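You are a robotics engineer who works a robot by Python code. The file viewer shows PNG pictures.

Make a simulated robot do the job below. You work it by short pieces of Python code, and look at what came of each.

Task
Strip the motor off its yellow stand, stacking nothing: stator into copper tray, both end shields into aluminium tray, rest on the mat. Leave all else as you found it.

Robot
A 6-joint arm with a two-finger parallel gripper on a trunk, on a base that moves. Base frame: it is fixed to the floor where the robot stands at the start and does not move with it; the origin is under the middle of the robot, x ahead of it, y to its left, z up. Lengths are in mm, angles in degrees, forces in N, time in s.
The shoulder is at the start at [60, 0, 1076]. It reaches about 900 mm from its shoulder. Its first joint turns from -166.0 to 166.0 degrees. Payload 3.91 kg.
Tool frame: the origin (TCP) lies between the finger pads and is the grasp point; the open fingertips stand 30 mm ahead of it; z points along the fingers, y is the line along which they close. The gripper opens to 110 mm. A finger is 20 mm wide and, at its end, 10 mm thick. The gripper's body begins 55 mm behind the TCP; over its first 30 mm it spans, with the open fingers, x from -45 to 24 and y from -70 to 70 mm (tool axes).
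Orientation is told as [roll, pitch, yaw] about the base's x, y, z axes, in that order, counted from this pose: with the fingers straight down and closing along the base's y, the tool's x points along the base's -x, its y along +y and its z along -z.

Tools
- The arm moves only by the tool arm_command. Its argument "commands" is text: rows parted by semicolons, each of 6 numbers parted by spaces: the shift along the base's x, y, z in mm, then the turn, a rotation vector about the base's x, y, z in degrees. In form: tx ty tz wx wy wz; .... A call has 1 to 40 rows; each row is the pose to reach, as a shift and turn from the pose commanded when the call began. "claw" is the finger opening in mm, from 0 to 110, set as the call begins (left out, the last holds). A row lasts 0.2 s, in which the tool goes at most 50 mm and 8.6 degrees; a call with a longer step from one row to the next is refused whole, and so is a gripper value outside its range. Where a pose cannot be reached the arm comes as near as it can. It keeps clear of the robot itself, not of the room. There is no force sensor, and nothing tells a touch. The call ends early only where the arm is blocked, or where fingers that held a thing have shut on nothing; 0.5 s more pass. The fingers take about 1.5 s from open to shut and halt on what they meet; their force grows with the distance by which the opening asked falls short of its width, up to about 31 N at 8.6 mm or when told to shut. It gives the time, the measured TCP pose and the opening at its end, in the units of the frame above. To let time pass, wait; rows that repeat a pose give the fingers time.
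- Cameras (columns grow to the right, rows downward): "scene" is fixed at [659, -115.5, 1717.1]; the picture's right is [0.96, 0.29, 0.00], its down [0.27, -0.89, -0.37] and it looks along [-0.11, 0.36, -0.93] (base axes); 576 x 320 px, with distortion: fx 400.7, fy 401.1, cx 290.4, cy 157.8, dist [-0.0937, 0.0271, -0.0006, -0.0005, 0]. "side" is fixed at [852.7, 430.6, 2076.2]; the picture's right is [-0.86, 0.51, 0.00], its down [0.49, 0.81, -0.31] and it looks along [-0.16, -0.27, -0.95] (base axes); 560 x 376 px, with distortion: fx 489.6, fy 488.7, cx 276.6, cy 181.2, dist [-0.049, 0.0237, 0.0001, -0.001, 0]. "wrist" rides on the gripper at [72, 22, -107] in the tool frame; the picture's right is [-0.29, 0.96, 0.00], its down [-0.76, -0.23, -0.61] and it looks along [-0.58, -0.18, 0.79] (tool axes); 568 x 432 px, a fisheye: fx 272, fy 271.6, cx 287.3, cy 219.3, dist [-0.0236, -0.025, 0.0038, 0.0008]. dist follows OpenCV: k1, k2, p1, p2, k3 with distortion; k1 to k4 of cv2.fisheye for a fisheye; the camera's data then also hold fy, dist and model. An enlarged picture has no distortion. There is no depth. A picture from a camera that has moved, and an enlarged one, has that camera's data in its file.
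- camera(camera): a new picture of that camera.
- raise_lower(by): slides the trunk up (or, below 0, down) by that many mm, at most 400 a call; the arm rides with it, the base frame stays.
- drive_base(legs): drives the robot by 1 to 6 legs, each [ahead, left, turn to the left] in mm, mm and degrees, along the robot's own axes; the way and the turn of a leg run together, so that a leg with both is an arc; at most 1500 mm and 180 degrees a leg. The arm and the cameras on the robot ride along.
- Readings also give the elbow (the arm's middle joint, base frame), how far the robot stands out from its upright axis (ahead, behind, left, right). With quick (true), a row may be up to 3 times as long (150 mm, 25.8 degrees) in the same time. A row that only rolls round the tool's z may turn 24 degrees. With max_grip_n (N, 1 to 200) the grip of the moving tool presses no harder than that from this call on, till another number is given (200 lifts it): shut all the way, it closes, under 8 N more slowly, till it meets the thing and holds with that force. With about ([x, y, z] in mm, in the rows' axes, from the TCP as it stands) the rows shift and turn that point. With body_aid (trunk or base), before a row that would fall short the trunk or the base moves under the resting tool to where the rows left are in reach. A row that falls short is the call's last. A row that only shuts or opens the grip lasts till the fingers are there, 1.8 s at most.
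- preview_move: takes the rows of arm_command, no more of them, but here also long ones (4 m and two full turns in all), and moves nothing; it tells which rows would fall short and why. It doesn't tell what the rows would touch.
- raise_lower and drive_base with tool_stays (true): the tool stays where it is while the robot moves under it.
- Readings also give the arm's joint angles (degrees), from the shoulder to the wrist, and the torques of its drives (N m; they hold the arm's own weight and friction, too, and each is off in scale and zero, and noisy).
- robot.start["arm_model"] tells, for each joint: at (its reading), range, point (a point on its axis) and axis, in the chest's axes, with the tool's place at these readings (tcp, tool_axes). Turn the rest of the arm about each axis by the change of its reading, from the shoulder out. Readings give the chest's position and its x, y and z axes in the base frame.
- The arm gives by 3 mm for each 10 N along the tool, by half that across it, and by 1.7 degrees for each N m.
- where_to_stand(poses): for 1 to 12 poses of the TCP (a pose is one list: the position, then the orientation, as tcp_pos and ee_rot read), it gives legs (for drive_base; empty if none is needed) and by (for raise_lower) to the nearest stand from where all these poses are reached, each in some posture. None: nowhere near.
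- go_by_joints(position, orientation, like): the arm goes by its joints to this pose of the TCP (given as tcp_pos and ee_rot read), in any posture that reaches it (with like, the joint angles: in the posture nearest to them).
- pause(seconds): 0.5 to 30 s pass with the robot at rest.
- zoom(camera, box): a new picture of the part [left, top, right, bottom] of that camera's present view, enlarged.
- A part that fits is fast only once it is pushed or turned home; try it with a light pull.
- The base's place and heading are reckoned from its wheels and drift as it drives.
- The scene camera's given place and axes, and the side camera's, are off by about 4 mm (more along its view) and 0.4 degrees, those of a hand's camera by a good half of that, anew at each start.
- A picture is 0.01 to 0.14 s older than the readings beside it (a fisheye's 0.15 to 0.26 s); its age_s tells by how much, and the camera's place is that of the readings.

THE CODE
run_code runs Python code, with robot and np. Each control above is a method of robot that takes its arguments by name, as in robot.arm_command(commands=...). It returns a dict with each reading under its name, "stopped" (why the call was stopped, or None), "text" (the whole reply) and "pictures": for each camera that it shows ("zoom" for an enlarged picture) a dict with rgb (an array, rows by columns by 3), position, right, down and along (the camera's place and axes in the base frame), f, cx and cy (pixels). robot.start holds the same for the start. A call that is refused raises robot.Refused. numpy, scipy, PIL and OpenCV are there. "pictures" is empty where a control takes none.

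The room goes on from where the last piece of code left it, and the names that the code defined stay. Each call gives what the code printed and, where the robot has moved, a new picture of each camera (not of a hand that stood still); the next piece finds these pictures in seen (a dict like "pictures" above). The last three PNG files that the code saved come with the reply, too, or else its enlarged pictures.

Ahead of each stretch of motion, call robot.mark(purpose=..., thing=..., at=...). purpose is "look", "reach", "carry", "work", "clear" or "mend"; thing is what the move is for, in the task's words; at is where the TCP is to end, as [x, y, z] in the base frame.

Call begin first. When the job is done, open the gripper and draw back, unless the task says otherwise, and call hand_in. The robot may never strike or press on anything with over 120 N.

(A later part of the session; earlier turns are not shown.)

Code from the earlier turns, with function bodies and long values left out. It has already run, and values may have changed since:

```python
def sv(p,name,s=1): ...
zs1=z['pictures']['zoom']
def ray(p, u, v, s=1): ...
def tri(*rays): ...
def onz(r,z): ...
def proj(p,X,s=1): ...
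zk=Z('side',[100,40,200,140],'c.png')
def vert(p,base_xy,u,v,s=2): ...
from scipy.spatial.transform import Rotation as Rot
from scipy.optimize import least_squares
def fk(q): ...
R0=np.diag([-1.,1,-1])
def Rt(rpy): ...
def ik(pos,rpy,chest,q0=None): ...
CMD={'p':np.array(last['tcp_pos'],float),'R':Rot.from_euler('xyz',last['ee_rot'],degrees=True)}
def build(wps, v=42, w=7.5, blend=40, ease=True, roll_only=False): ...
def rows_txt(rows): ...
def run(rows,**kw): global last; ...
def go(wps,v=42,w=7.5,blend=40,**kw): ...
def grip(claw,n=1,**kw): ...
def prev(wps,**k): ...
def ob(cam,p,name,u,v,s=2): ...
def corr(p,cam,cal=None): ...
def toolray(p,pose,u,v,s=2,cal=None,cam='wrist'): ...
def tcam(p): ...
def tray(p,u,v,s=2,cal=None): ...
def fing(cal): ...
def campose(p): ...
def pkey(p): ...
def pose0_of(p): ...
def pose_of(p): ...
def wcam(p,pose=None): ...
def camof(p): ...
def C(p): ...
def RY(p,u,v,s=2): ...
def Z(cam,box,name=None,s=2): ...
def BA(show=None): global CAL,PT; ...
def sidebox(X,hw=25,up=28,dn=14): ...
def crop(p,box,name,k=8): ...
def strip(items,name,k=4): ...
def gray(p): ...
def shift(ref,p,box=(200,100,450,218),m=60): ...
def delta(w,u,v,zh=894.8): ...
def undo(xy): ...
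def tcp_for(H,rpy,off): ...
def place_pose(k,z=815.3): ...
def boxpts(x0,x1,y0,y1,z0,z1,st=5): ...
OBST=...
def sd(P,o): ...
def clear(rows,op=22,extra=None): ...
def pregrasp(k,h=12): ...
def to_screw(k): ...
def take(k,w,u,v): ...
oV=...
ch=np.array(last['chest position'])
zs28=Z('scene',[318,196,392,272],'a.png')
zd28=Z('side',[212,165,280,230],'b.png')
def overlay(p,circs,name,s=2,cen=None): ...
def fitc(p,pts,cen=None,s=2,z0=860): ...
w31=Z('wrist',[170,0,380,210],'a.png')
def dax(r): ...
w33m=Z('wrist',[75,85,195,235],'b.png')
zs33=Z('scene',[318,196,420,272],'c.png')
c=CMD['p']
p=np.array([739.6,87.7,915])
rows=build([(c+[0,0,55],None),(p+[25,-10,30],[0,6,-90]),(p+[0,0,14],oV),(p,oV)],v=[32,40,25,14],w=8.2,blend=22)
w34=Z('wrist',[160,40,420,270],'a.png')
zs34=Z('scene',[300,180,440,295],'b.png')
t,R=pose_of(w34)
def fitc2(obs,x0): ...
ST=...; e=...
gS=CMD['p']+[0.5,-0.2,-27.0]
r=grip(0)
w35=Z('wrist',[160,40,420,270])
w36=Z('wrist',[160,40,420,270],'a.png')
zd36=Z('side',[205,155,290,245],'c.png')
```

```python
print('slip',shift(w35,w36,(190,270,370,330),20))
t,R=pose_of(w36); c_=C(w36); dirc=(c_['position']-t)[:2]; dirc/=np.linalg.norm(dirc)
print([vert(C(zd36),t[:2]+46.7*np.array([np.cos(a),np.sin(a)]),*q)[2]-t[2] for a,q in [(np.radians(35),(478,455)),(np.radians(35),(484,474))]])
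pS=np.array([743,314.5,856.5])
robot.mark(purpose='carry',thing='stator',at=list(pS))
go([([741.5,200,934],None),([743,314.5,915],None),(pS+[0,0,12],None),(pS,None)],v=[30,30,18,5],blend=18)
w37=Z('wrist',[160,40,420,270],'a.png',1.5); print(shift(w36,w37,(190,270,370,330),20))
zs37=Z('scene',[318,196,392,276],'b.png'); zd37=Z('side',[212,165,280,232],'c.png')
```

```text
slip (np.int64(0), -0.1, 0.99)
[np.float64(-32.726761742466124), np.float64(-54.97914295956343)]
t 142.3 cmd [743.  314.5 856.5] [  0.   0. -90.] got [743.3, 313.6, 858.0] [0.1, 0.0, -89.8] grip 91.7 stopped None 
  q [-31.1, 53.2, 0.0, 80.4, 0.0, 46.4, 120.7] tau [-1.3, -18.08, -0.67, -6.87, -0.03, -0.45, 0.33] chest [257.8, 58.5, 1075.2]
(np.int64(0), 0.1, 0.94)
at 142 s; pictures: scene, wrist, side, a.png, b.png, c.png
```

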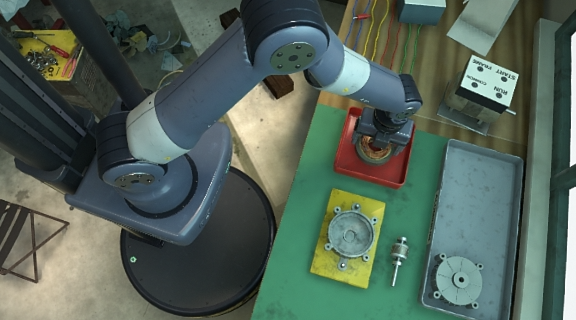

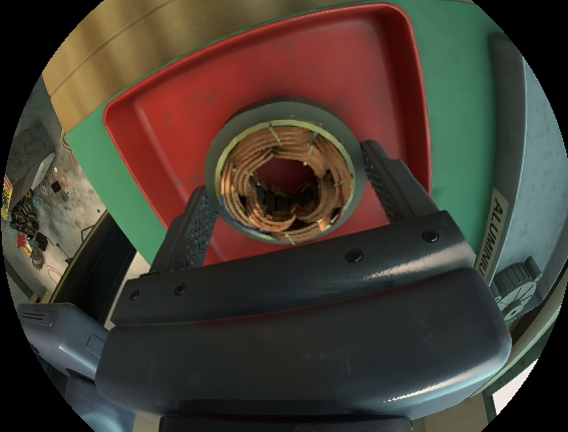

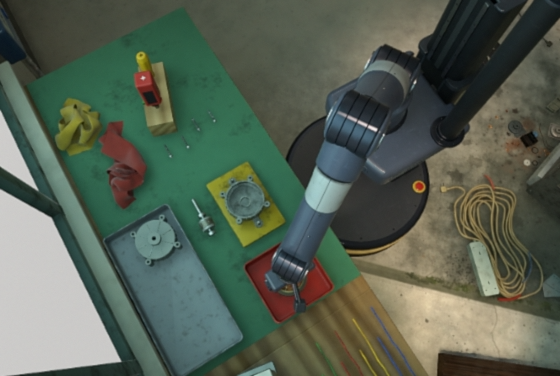

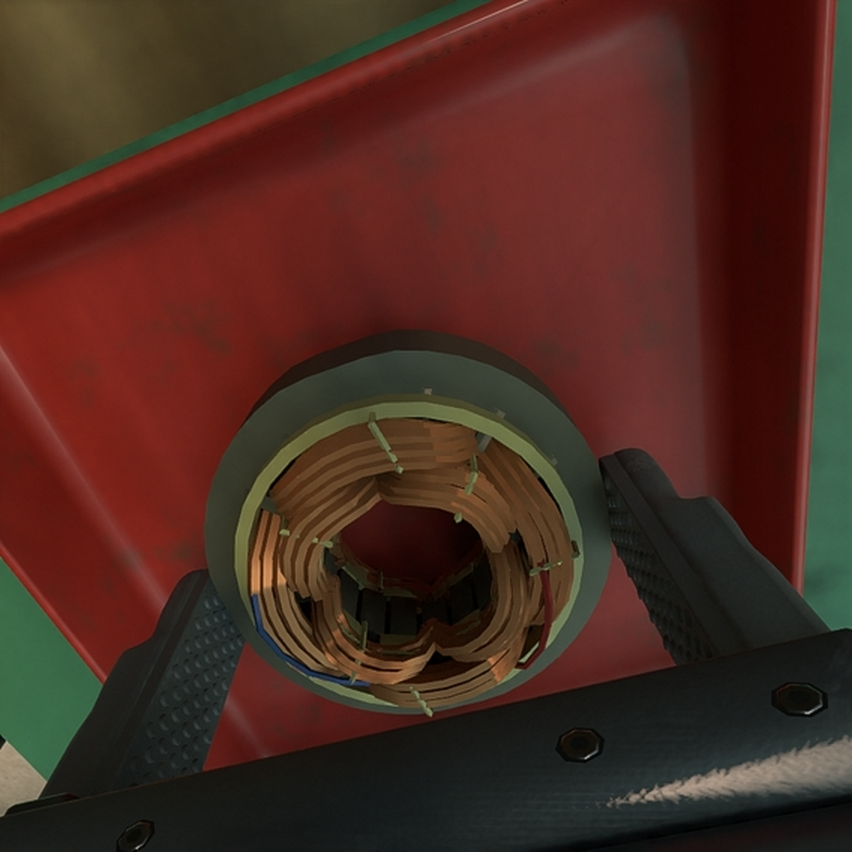

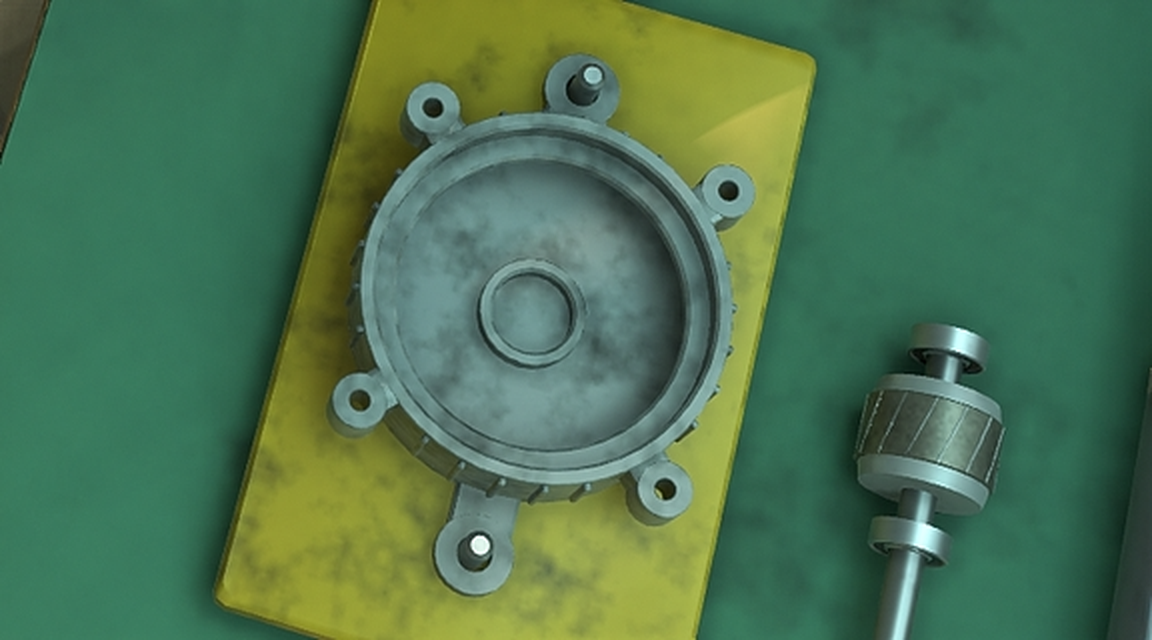

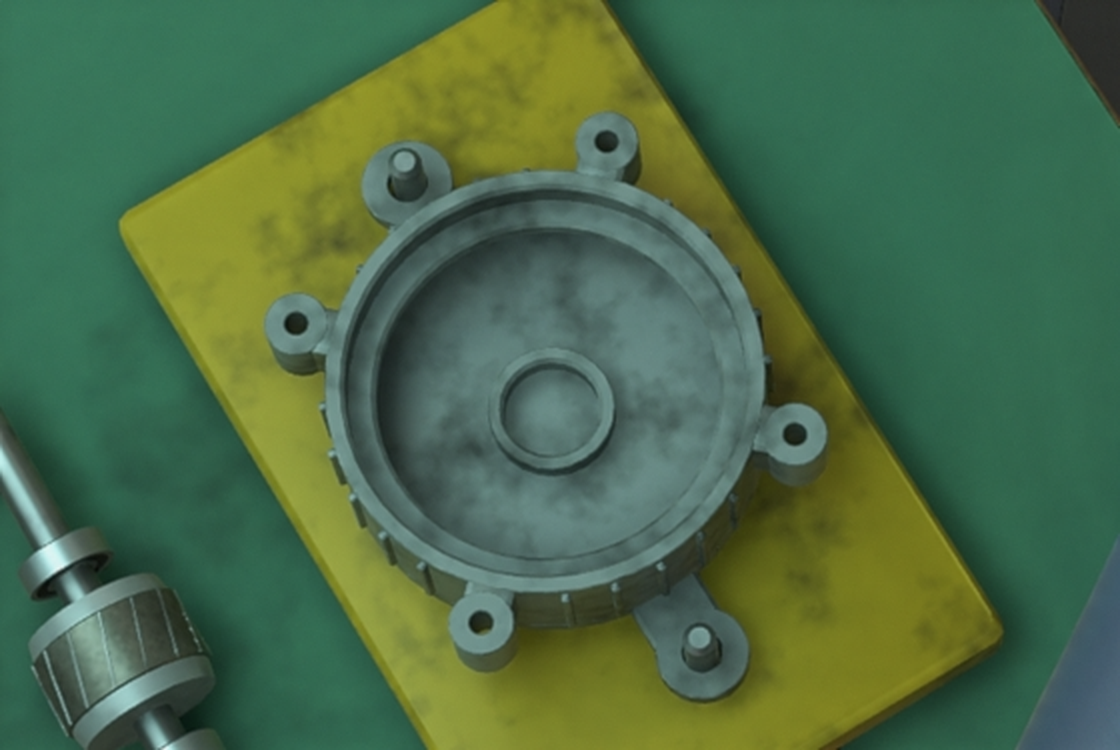

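```python
print('ledge',fitc2([(zd37,[(377,392),(722,392),(548,228),(550,559)]),(zs37,[(398,300),(684,310),(540,159),(540,451)])],[739,87,848,40]))
robot.mark(purpose='clear',thing='stator',at=[743,314.5,897])
grip(104); w38=Z('wrist',[160,40,420,270]); print(shift(w37,w38,(190,270,370,330),20))
go([([743,314.5,897],None)],v=25)
oB=[0,0,-89]; gB=np.array([695.0,86.6,861.5])
robot.mark(purpose='reach',thing='end shield',at=list(gB))
go([(gB+[0,0,52],oB),(gB,oB)],v=[38,13],blend=14,claw=34)
w39=Z('wrist',[200,40,440,270],'a.png'); zs39=Z('scene',[300,100,440,295],'b.png'); zd39=Z('side',[205,155,290,245],'c.png')
```

```text
ledge (array([739. ,  87.2, 846.1,  40. ]), array([-0.2,  0.5,  0.2,  0. , -0.9, -0.3,  0.1,  0.6]))
t 142.9 cmd [743.  314.5 856.5] [  0.   0. -90.] got [743.7, 314.0, 857.3] [0.0, -0.1, -89.8] grip 104.0 stopped None 
  q [-31.1, 53.4, 0.0, 80.3, 0.0, 46.2, 120.7] tau [-0.67, -17.65, -0.86, -5.41, 0.05, -0.18, 0.27] chest [257.8, 58.6, 1075.1]
(np.int64(-2), 4.3, 0.94)
t 143.8 cmd [743.  314.5 897. ] [  0.   0. -90.] got [742.4, 315.2, 898.1] [0.0, -0.1, -89.8] grip 104.0 stopped None 
  q [-31.2, 48.8, 0.0, 80.3, 0.0, 50.9, 120.8] tau [-0.6, -16.56, -0.66, -6.23, 0.06, -0.1, 0.25] chest [257.7, 58.6, 1075.0]
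t 146.4 cmd [695.   86.6 861.5] [  0.   0. -89.] got [694.6, 86.5, 861.7] [-0.1, 0.3, -88.7] grip 33.3 stopped None 
  q [-4.2, 42.2, 0.0, 104.9, 0.4, 32.9, 92.4] tau [-0.89, -14.1, -0.63, -4.25, 0.05, -0.22, 0.24] chest [257.2, 59.4, 1077.1]
at 146 s; pictures: scene, wrist, side, a.png, b.png, c.png
```

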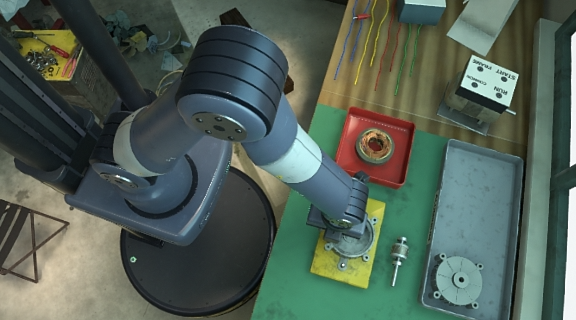

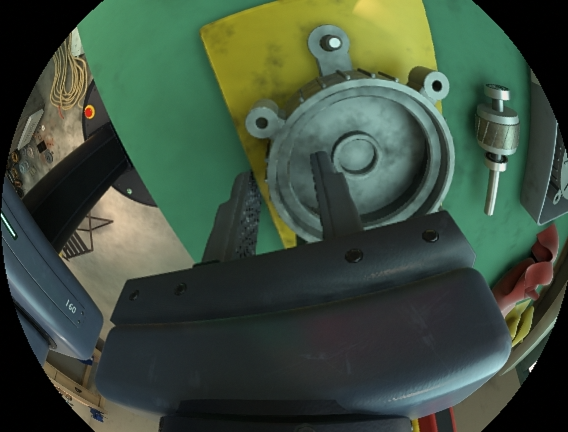

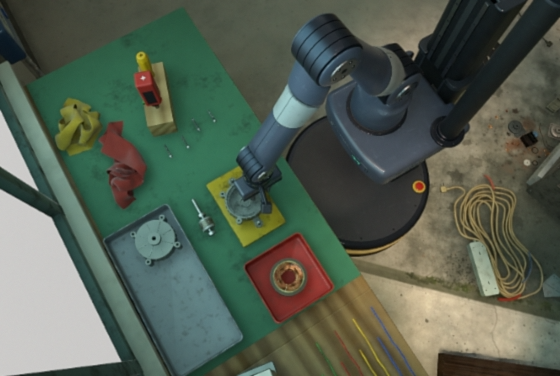

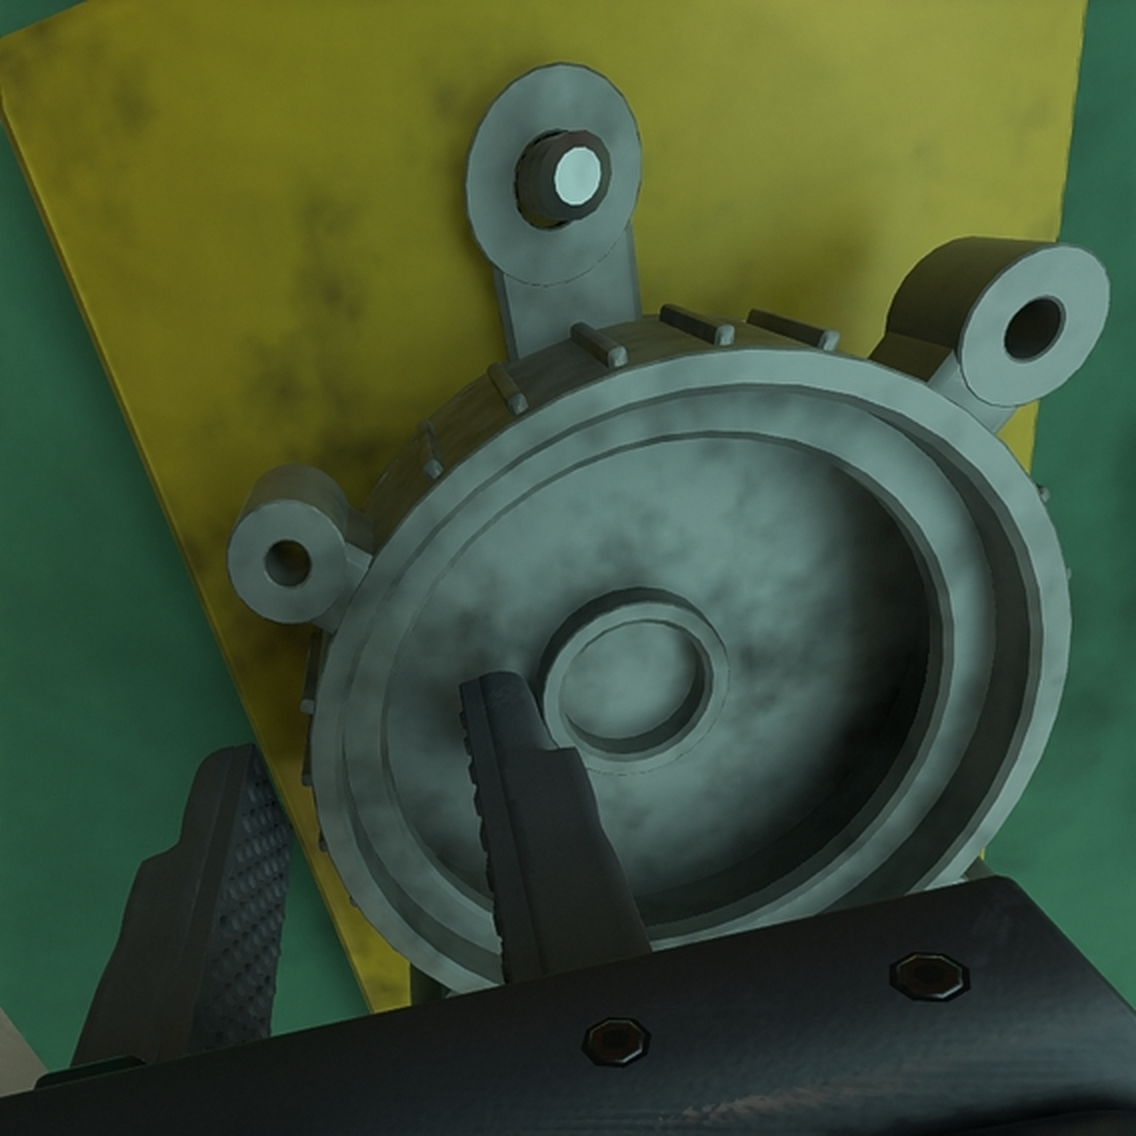

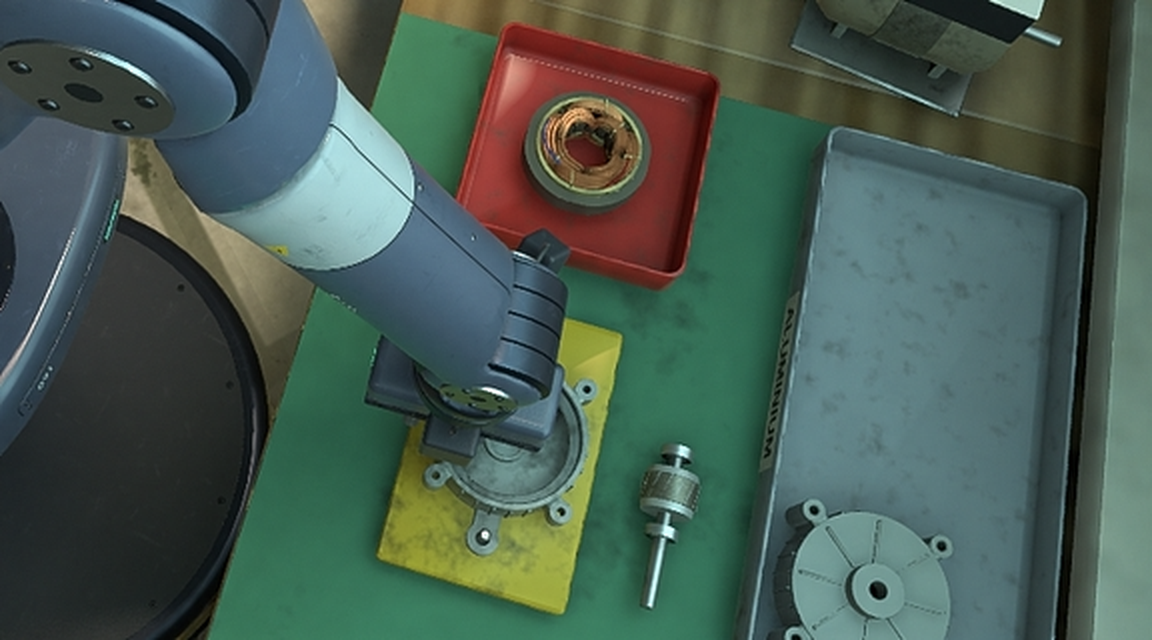

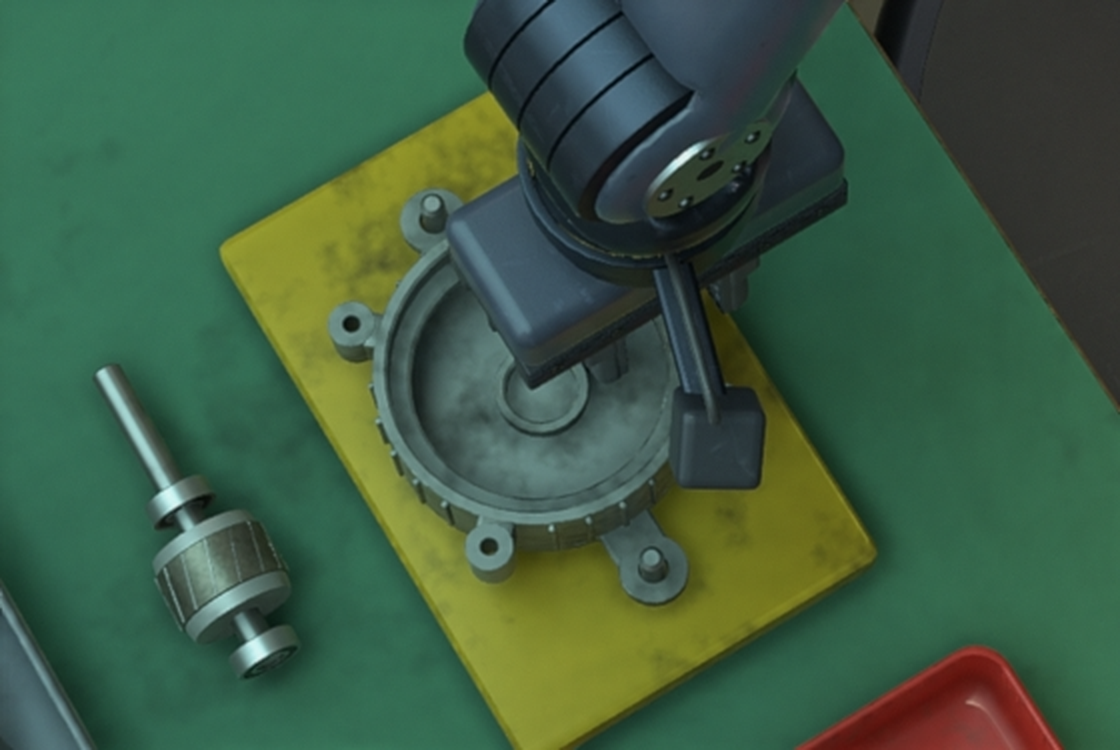

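```python
r=grip(0); w40=Z('wrist',[200,40,440,270])
if 5<r['grip_width']<18:
    robot.mark(purpose='carry',thing='end shield',at=list(gB+[0,0,50]))
    go([(gB+[0,0,26],None),(gB+[0,0,50],None)],v=[7,12],blend=3)
w41=Z('wrist',[200,40,440,270],'a.png'); zs41=Z('scene',[300,180,420,295],'b.png'); zd41=Z('side',[205,155,290,245],'c.png')
```

```text
t 147.1 cmd [695.   86.6 861.5] [  0.   0. -89.] got [694.8, 85.6, 862.5] [0.0, 0.2, -88.6] grip 11.5 stopped None 
  q [-4.1, 42.1, 0.0, 105.0, 0.3, 32.9, 92.3] tau [-0.51, -14.32, -0.74, -4.49, 0.09, -0.52, 0.27] chest [257.0, 59.4, 1077.1]
t 148.8 cmd [695.   86.6 911.5] [  0.   0. -89.] got [694.9, 86.0, 912.9] [-0.3, 0.1, -88.7] grip 11.5 stopped None 
  q [-4.2, 34.7, 0.0, 104.5, 0.3, 41.0, 92.5] tau [-0.66, -12.91, -0.75, -5.7, 0.07, -0.25, 0.25] chest [257.1, 59.4, 1077.0]
at 149 s; pictures: scene, wrist, side, a.png, b.png, c.png
```

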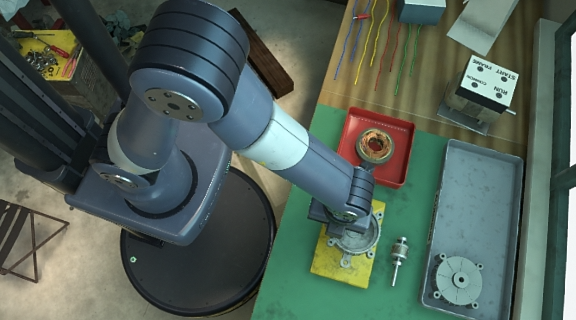

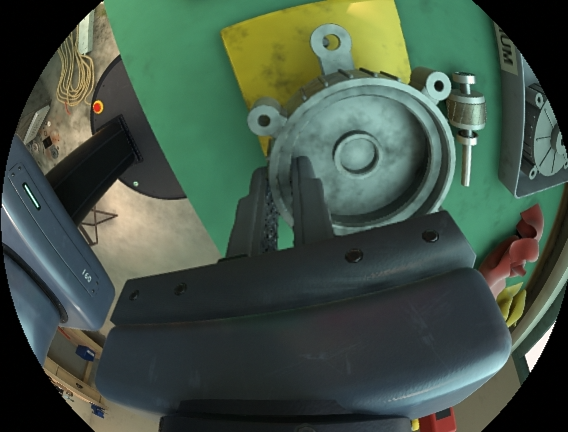

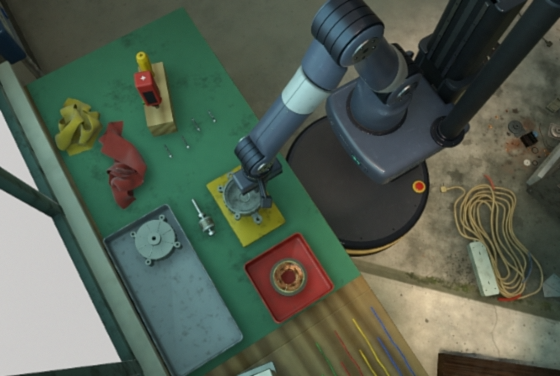

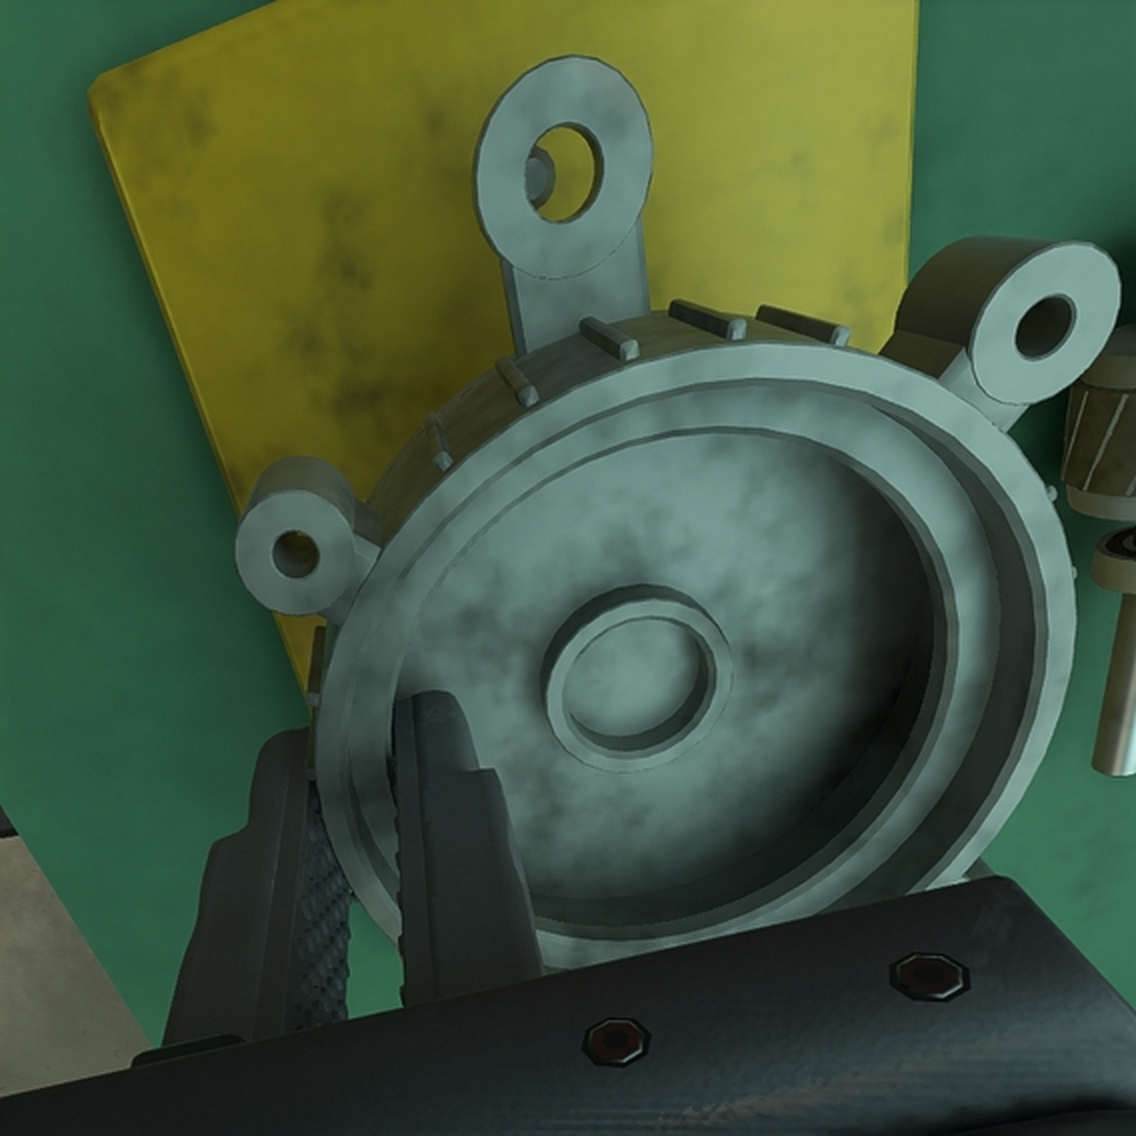

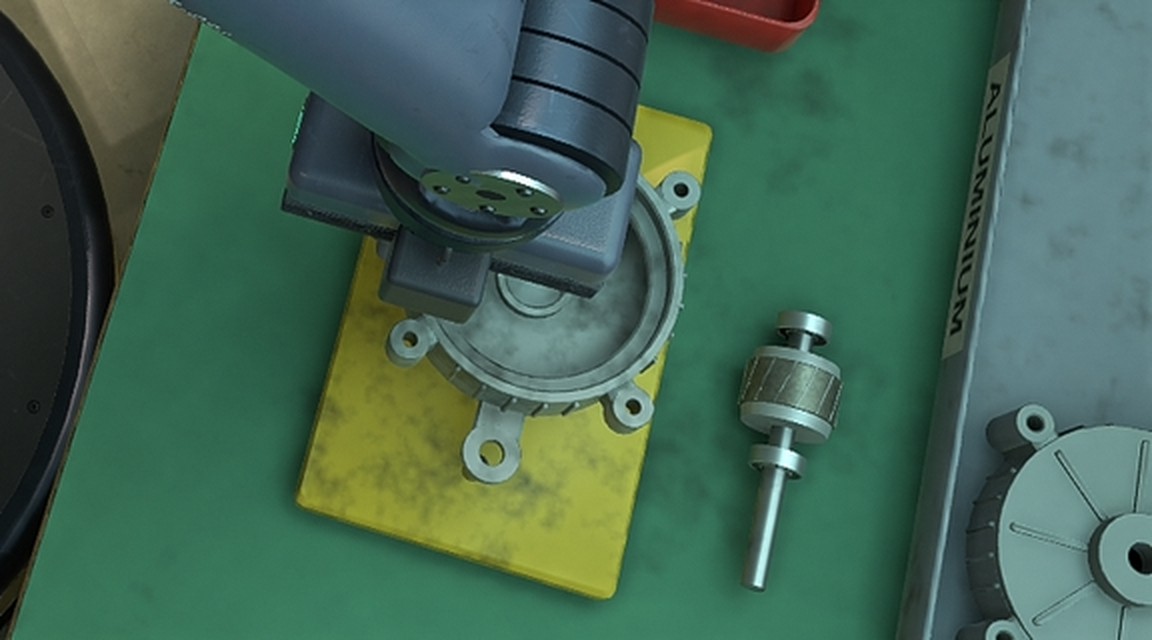

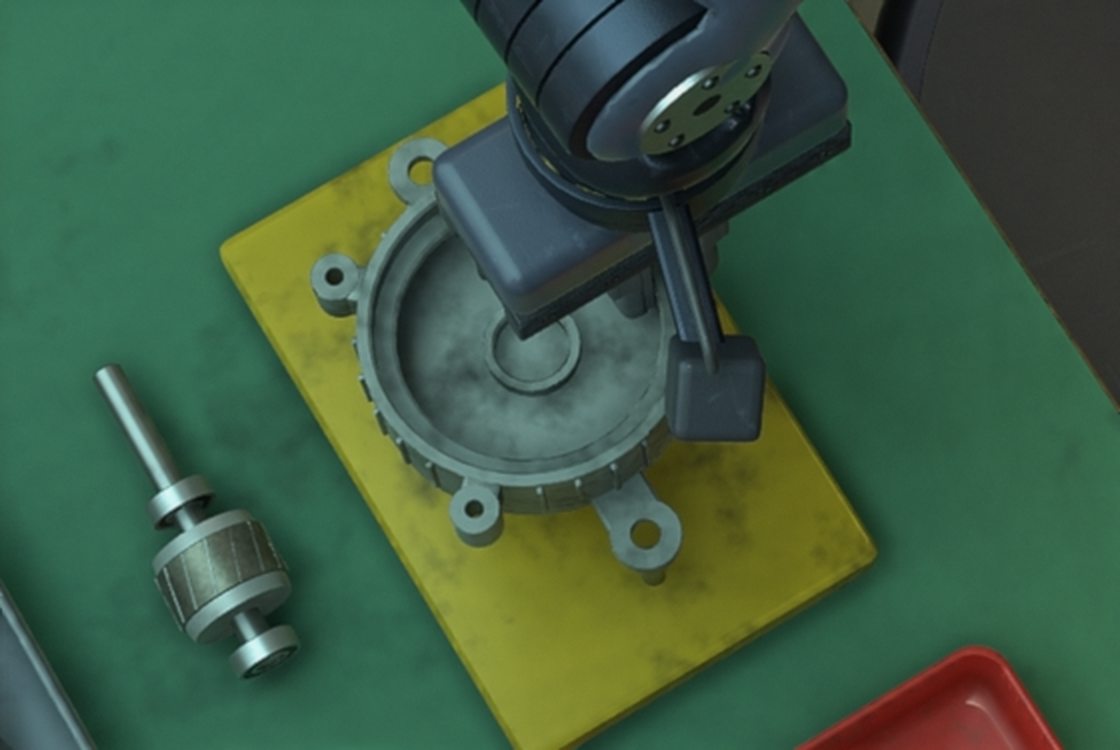

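```python
print('stand top',tri(RY(zd37,124,215),RY(zs1,668,594)),tri(RY(w34,80,205),RY(zd37,997,628)))
pB=np.array([959,230,849.5]); print(ik(pB,oB,ch,[0,60,0,40,0,70,90]))
robot.mark(purpose='carry',thing='end shield',at=list(pB))
go([([959,230,918],None),(pB+[0,0,12],None),(pB,None)],v=[38,20,6],blend=14)
w42=Z('wrist',[200,40,440,270],'a.png',1.5); zd42=Z('side',[95,195,255,376],'b.png'); print(shift(w41,w42,(250,280,380,400),20))
```

```text
stand top (array([802.7,  -8.8, 825.2]), [0.239597439848133, 0.2395974398479142]) (array([675.4, 184.3, 818.8]), [1.5478407339278342, 1.5478407339279228])
(array([-15. ,  78.6,  27.8,  -0. ,  73.7, 104. ]), 0.0)
t 152.2 cmd [959.  230.  849.5] [  0.   0. -89.] got [960.5, 230.9, 850.4] [0.2, 0.2, -88.7] grip 11.5 stopped None 
  q [-15.0, 78.0, 0.0, 28.7, 0.2, 73.0, 103.5] tau [-0.49, -24.94, -0.85, -8.64, 0.06, -0.21, 0.19] chest [258.3, 59.5, 1075.4]
(np.int64(0), -0.1, 0.92)
at 152 s; pictures: scene, wrist, side, a.png, b.png
```

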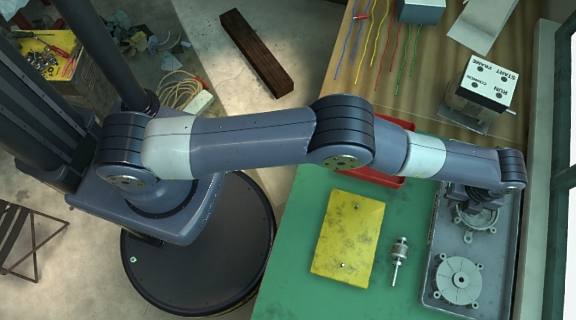

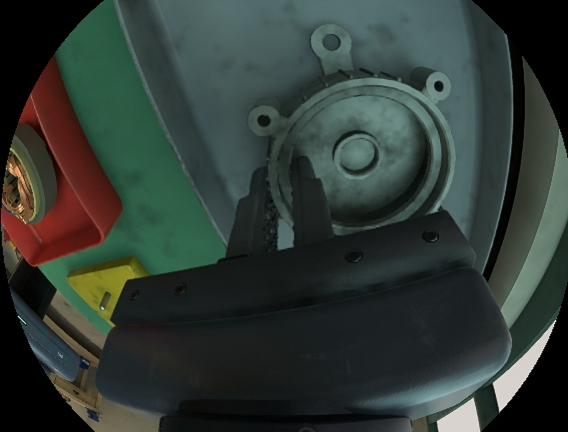

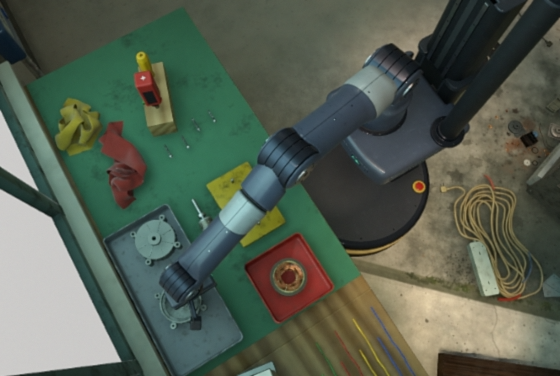

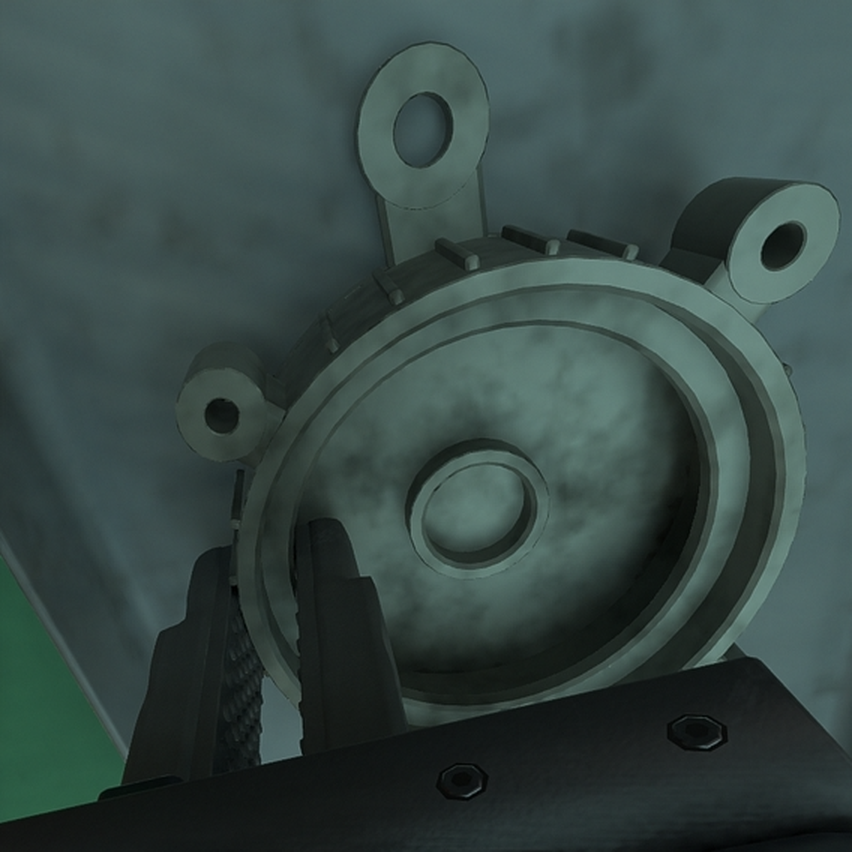

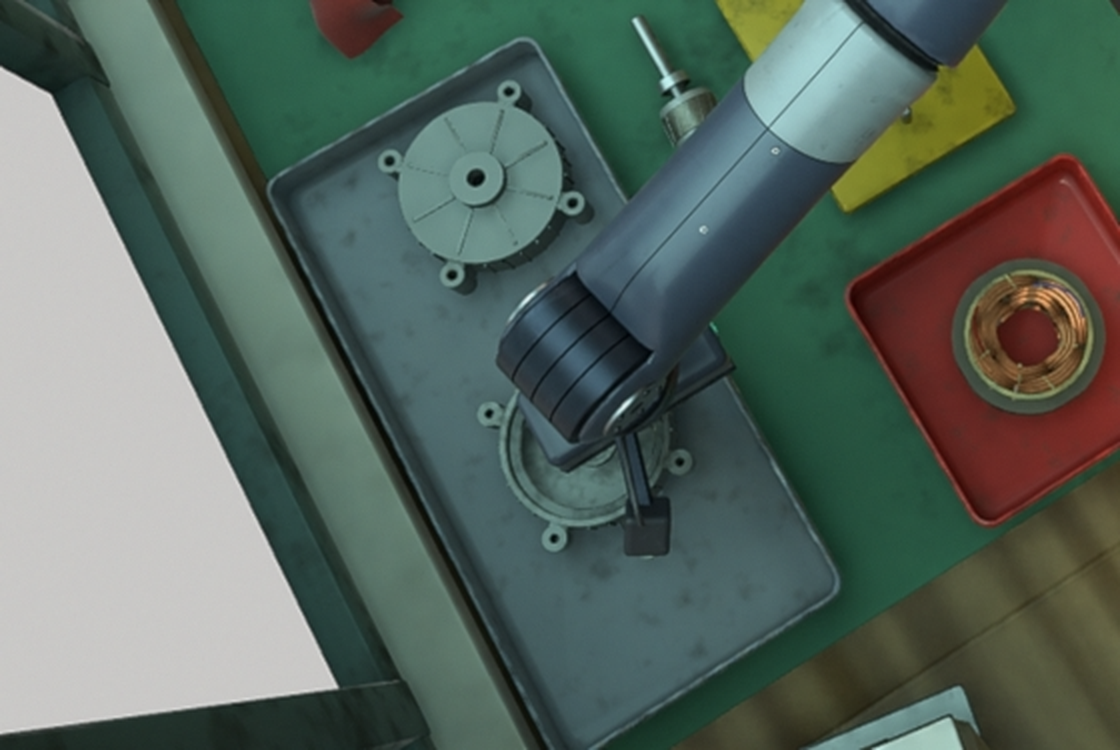

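```python
robot.mark(purpose='clear',thing='end shield',at=[580,290,1080])
grip(32)
go([([958,230,925],None)],v=25)
go([([580,290,1080],[0,0,-60])],v=44,claw=110)
e1=Z('scene',[290,90,540,320],'a.png'); e2=Z('side',[20,0,370,240],'b.png'); e3=Z('side',[80,160,400,376],'c.png')
```

```text
t 153.1 cmd [959.  230.  849.5] [  0.   0. -89.] got [960.8, 230.9, 850.8] [0.1, 0.2, -88.7] grip 31.6 stopped None 
  q [-15.1, 78.1, 0.0, 28.4, 0.2, 73.3, 103.5] tau [-0.84, -23.51, -0.62, -7.27, 0.04, -0.23, 0.27] chest [258.2, 59.4, 1075.5]
t 155.3 cmd [958. 230. 925.] [  0.   0. -89.] got [956.9, 227.3, 927.5] [0.1, 0.2, -88.7] grip 31.6 stopped None 
  q [-15.0, 71.4, 0.0, 28.6, 0.2, 79.8, 103.5] tau [-0.68, -22.66, -0.89, -7.9, 0.09, -0.17, 0.24] chest [258.1, 59.4, 1075.5]
t 158.5 cmd [ 580.  290. 1080.] [  0.   0. -60.] got [579.3, 289.8, 1081.0] [-0.1, 0.0, -60.3] grip 109.5 stopped None 
  q [-41.4, 12.4, 0.0, 99.3, 0.2, 68.4, 101.3] tau [-0.4, -7.92, -0.75, -7.5, 0.09, -0.12, 0.19] chest [255.5, 59.4, 1075.2]
at 159 s; pictures: scene, wrist, side, a.png, b.png, c.png
```

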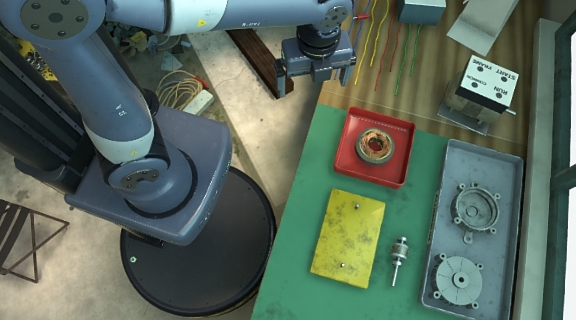

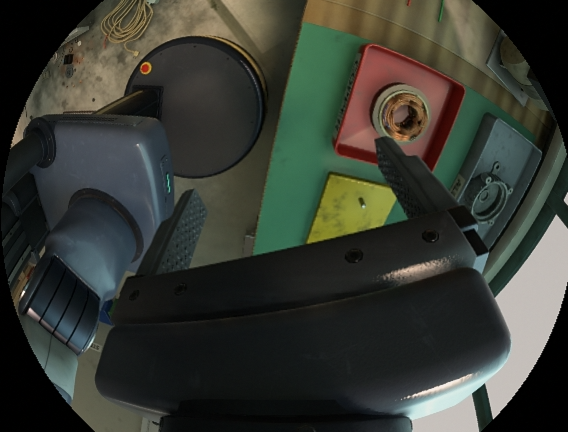

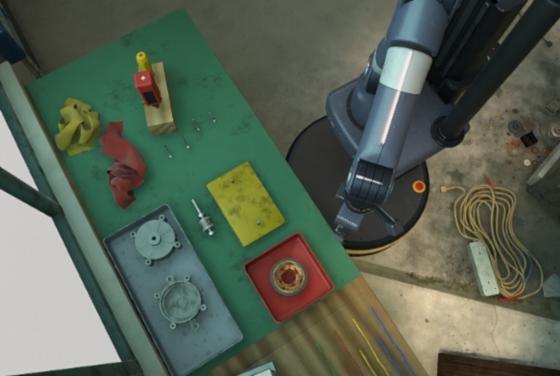

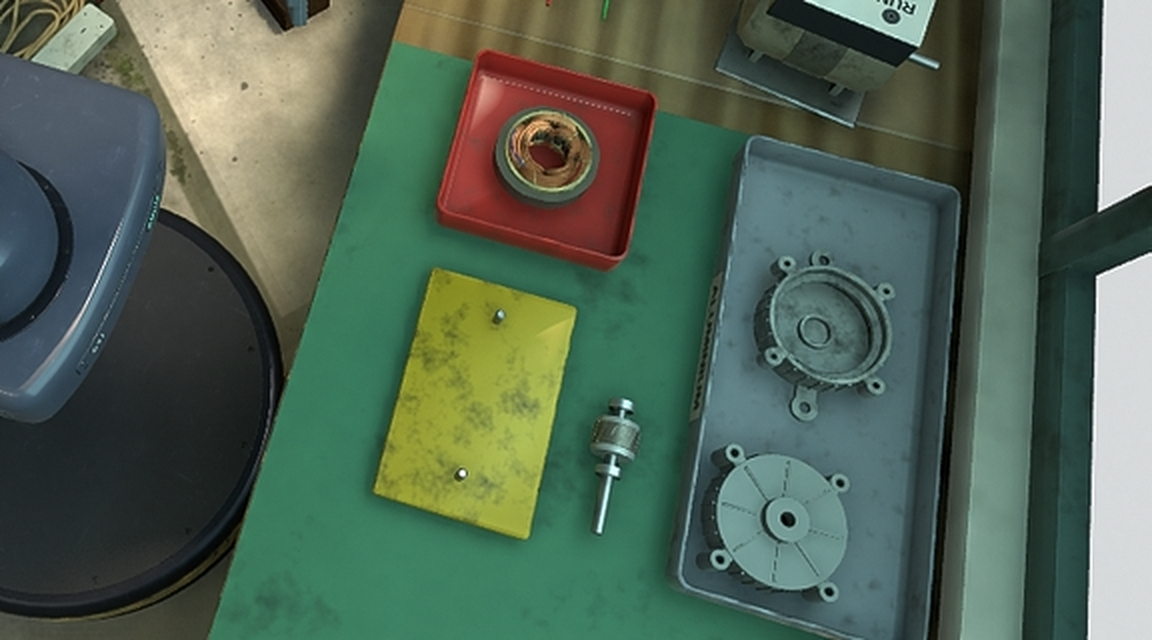

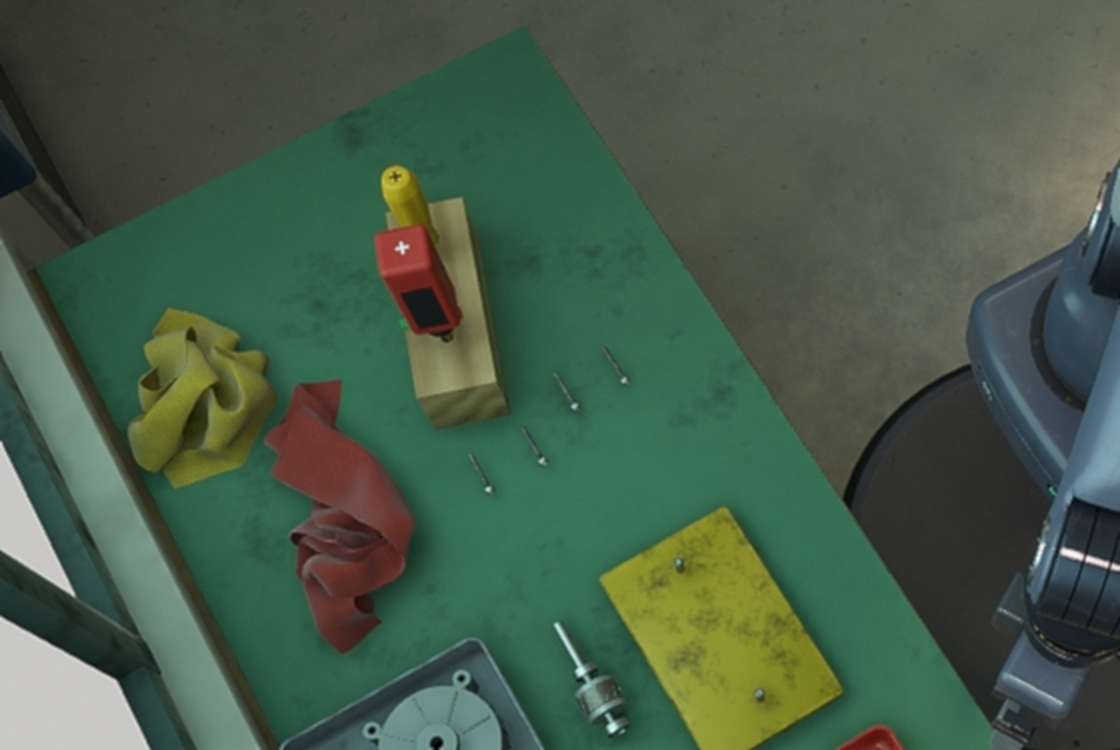

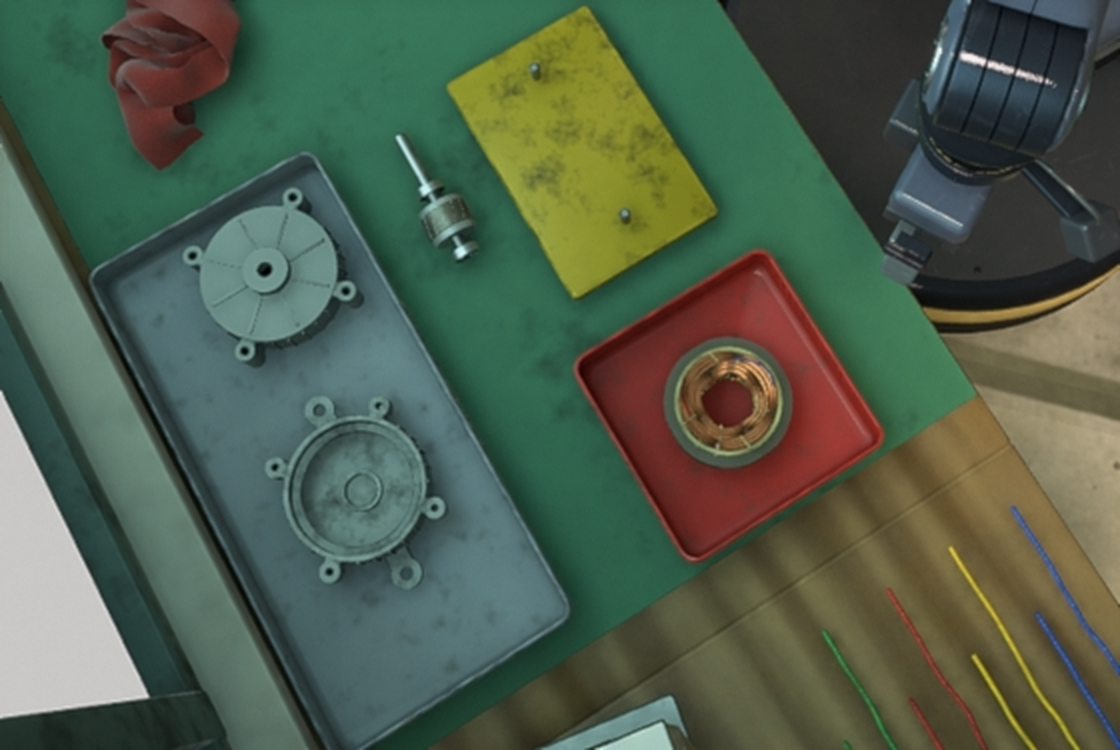

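```python
zk2=Z('side',[100,40,200,140]); strip([(zk,[380,50,820,750]),(zk2,[380,50,820,750])],'a.png',2.5)
```

```text
at 159 s; pictures: a.png
```

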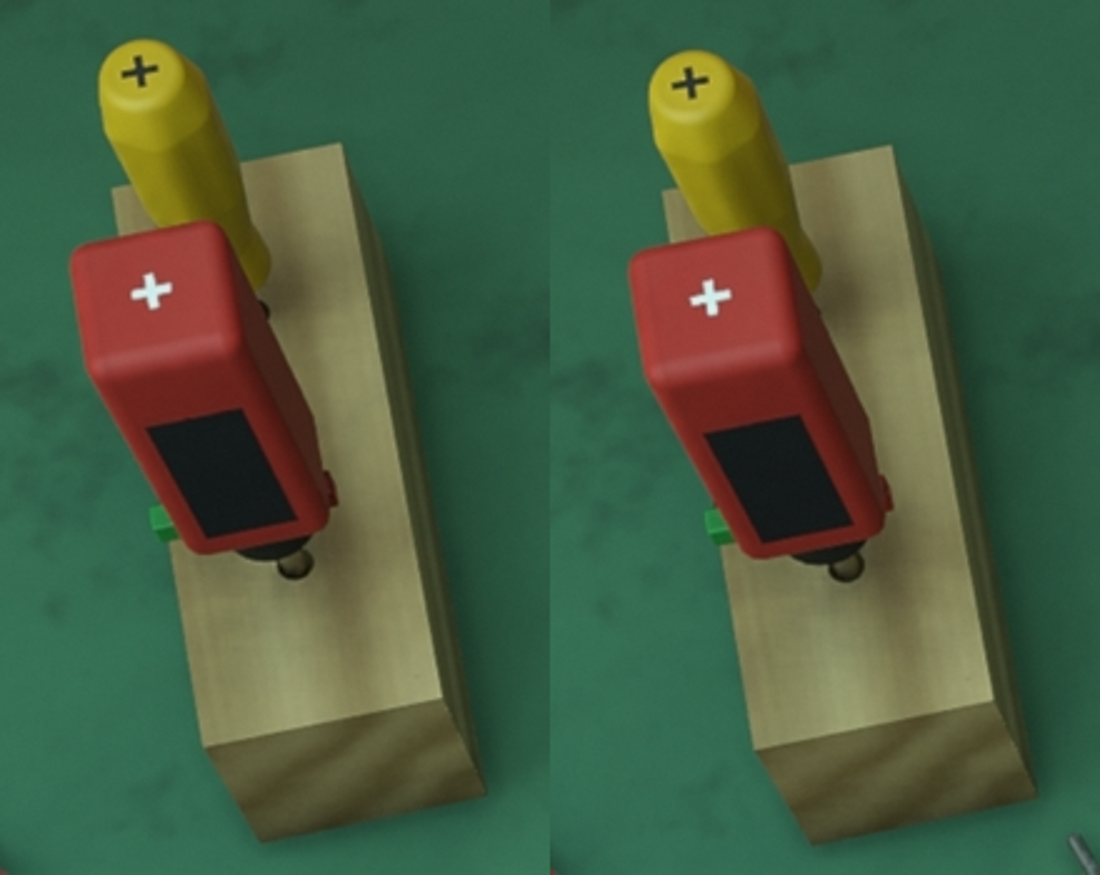

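Request:
hand_in()

```text
Handed in.
```

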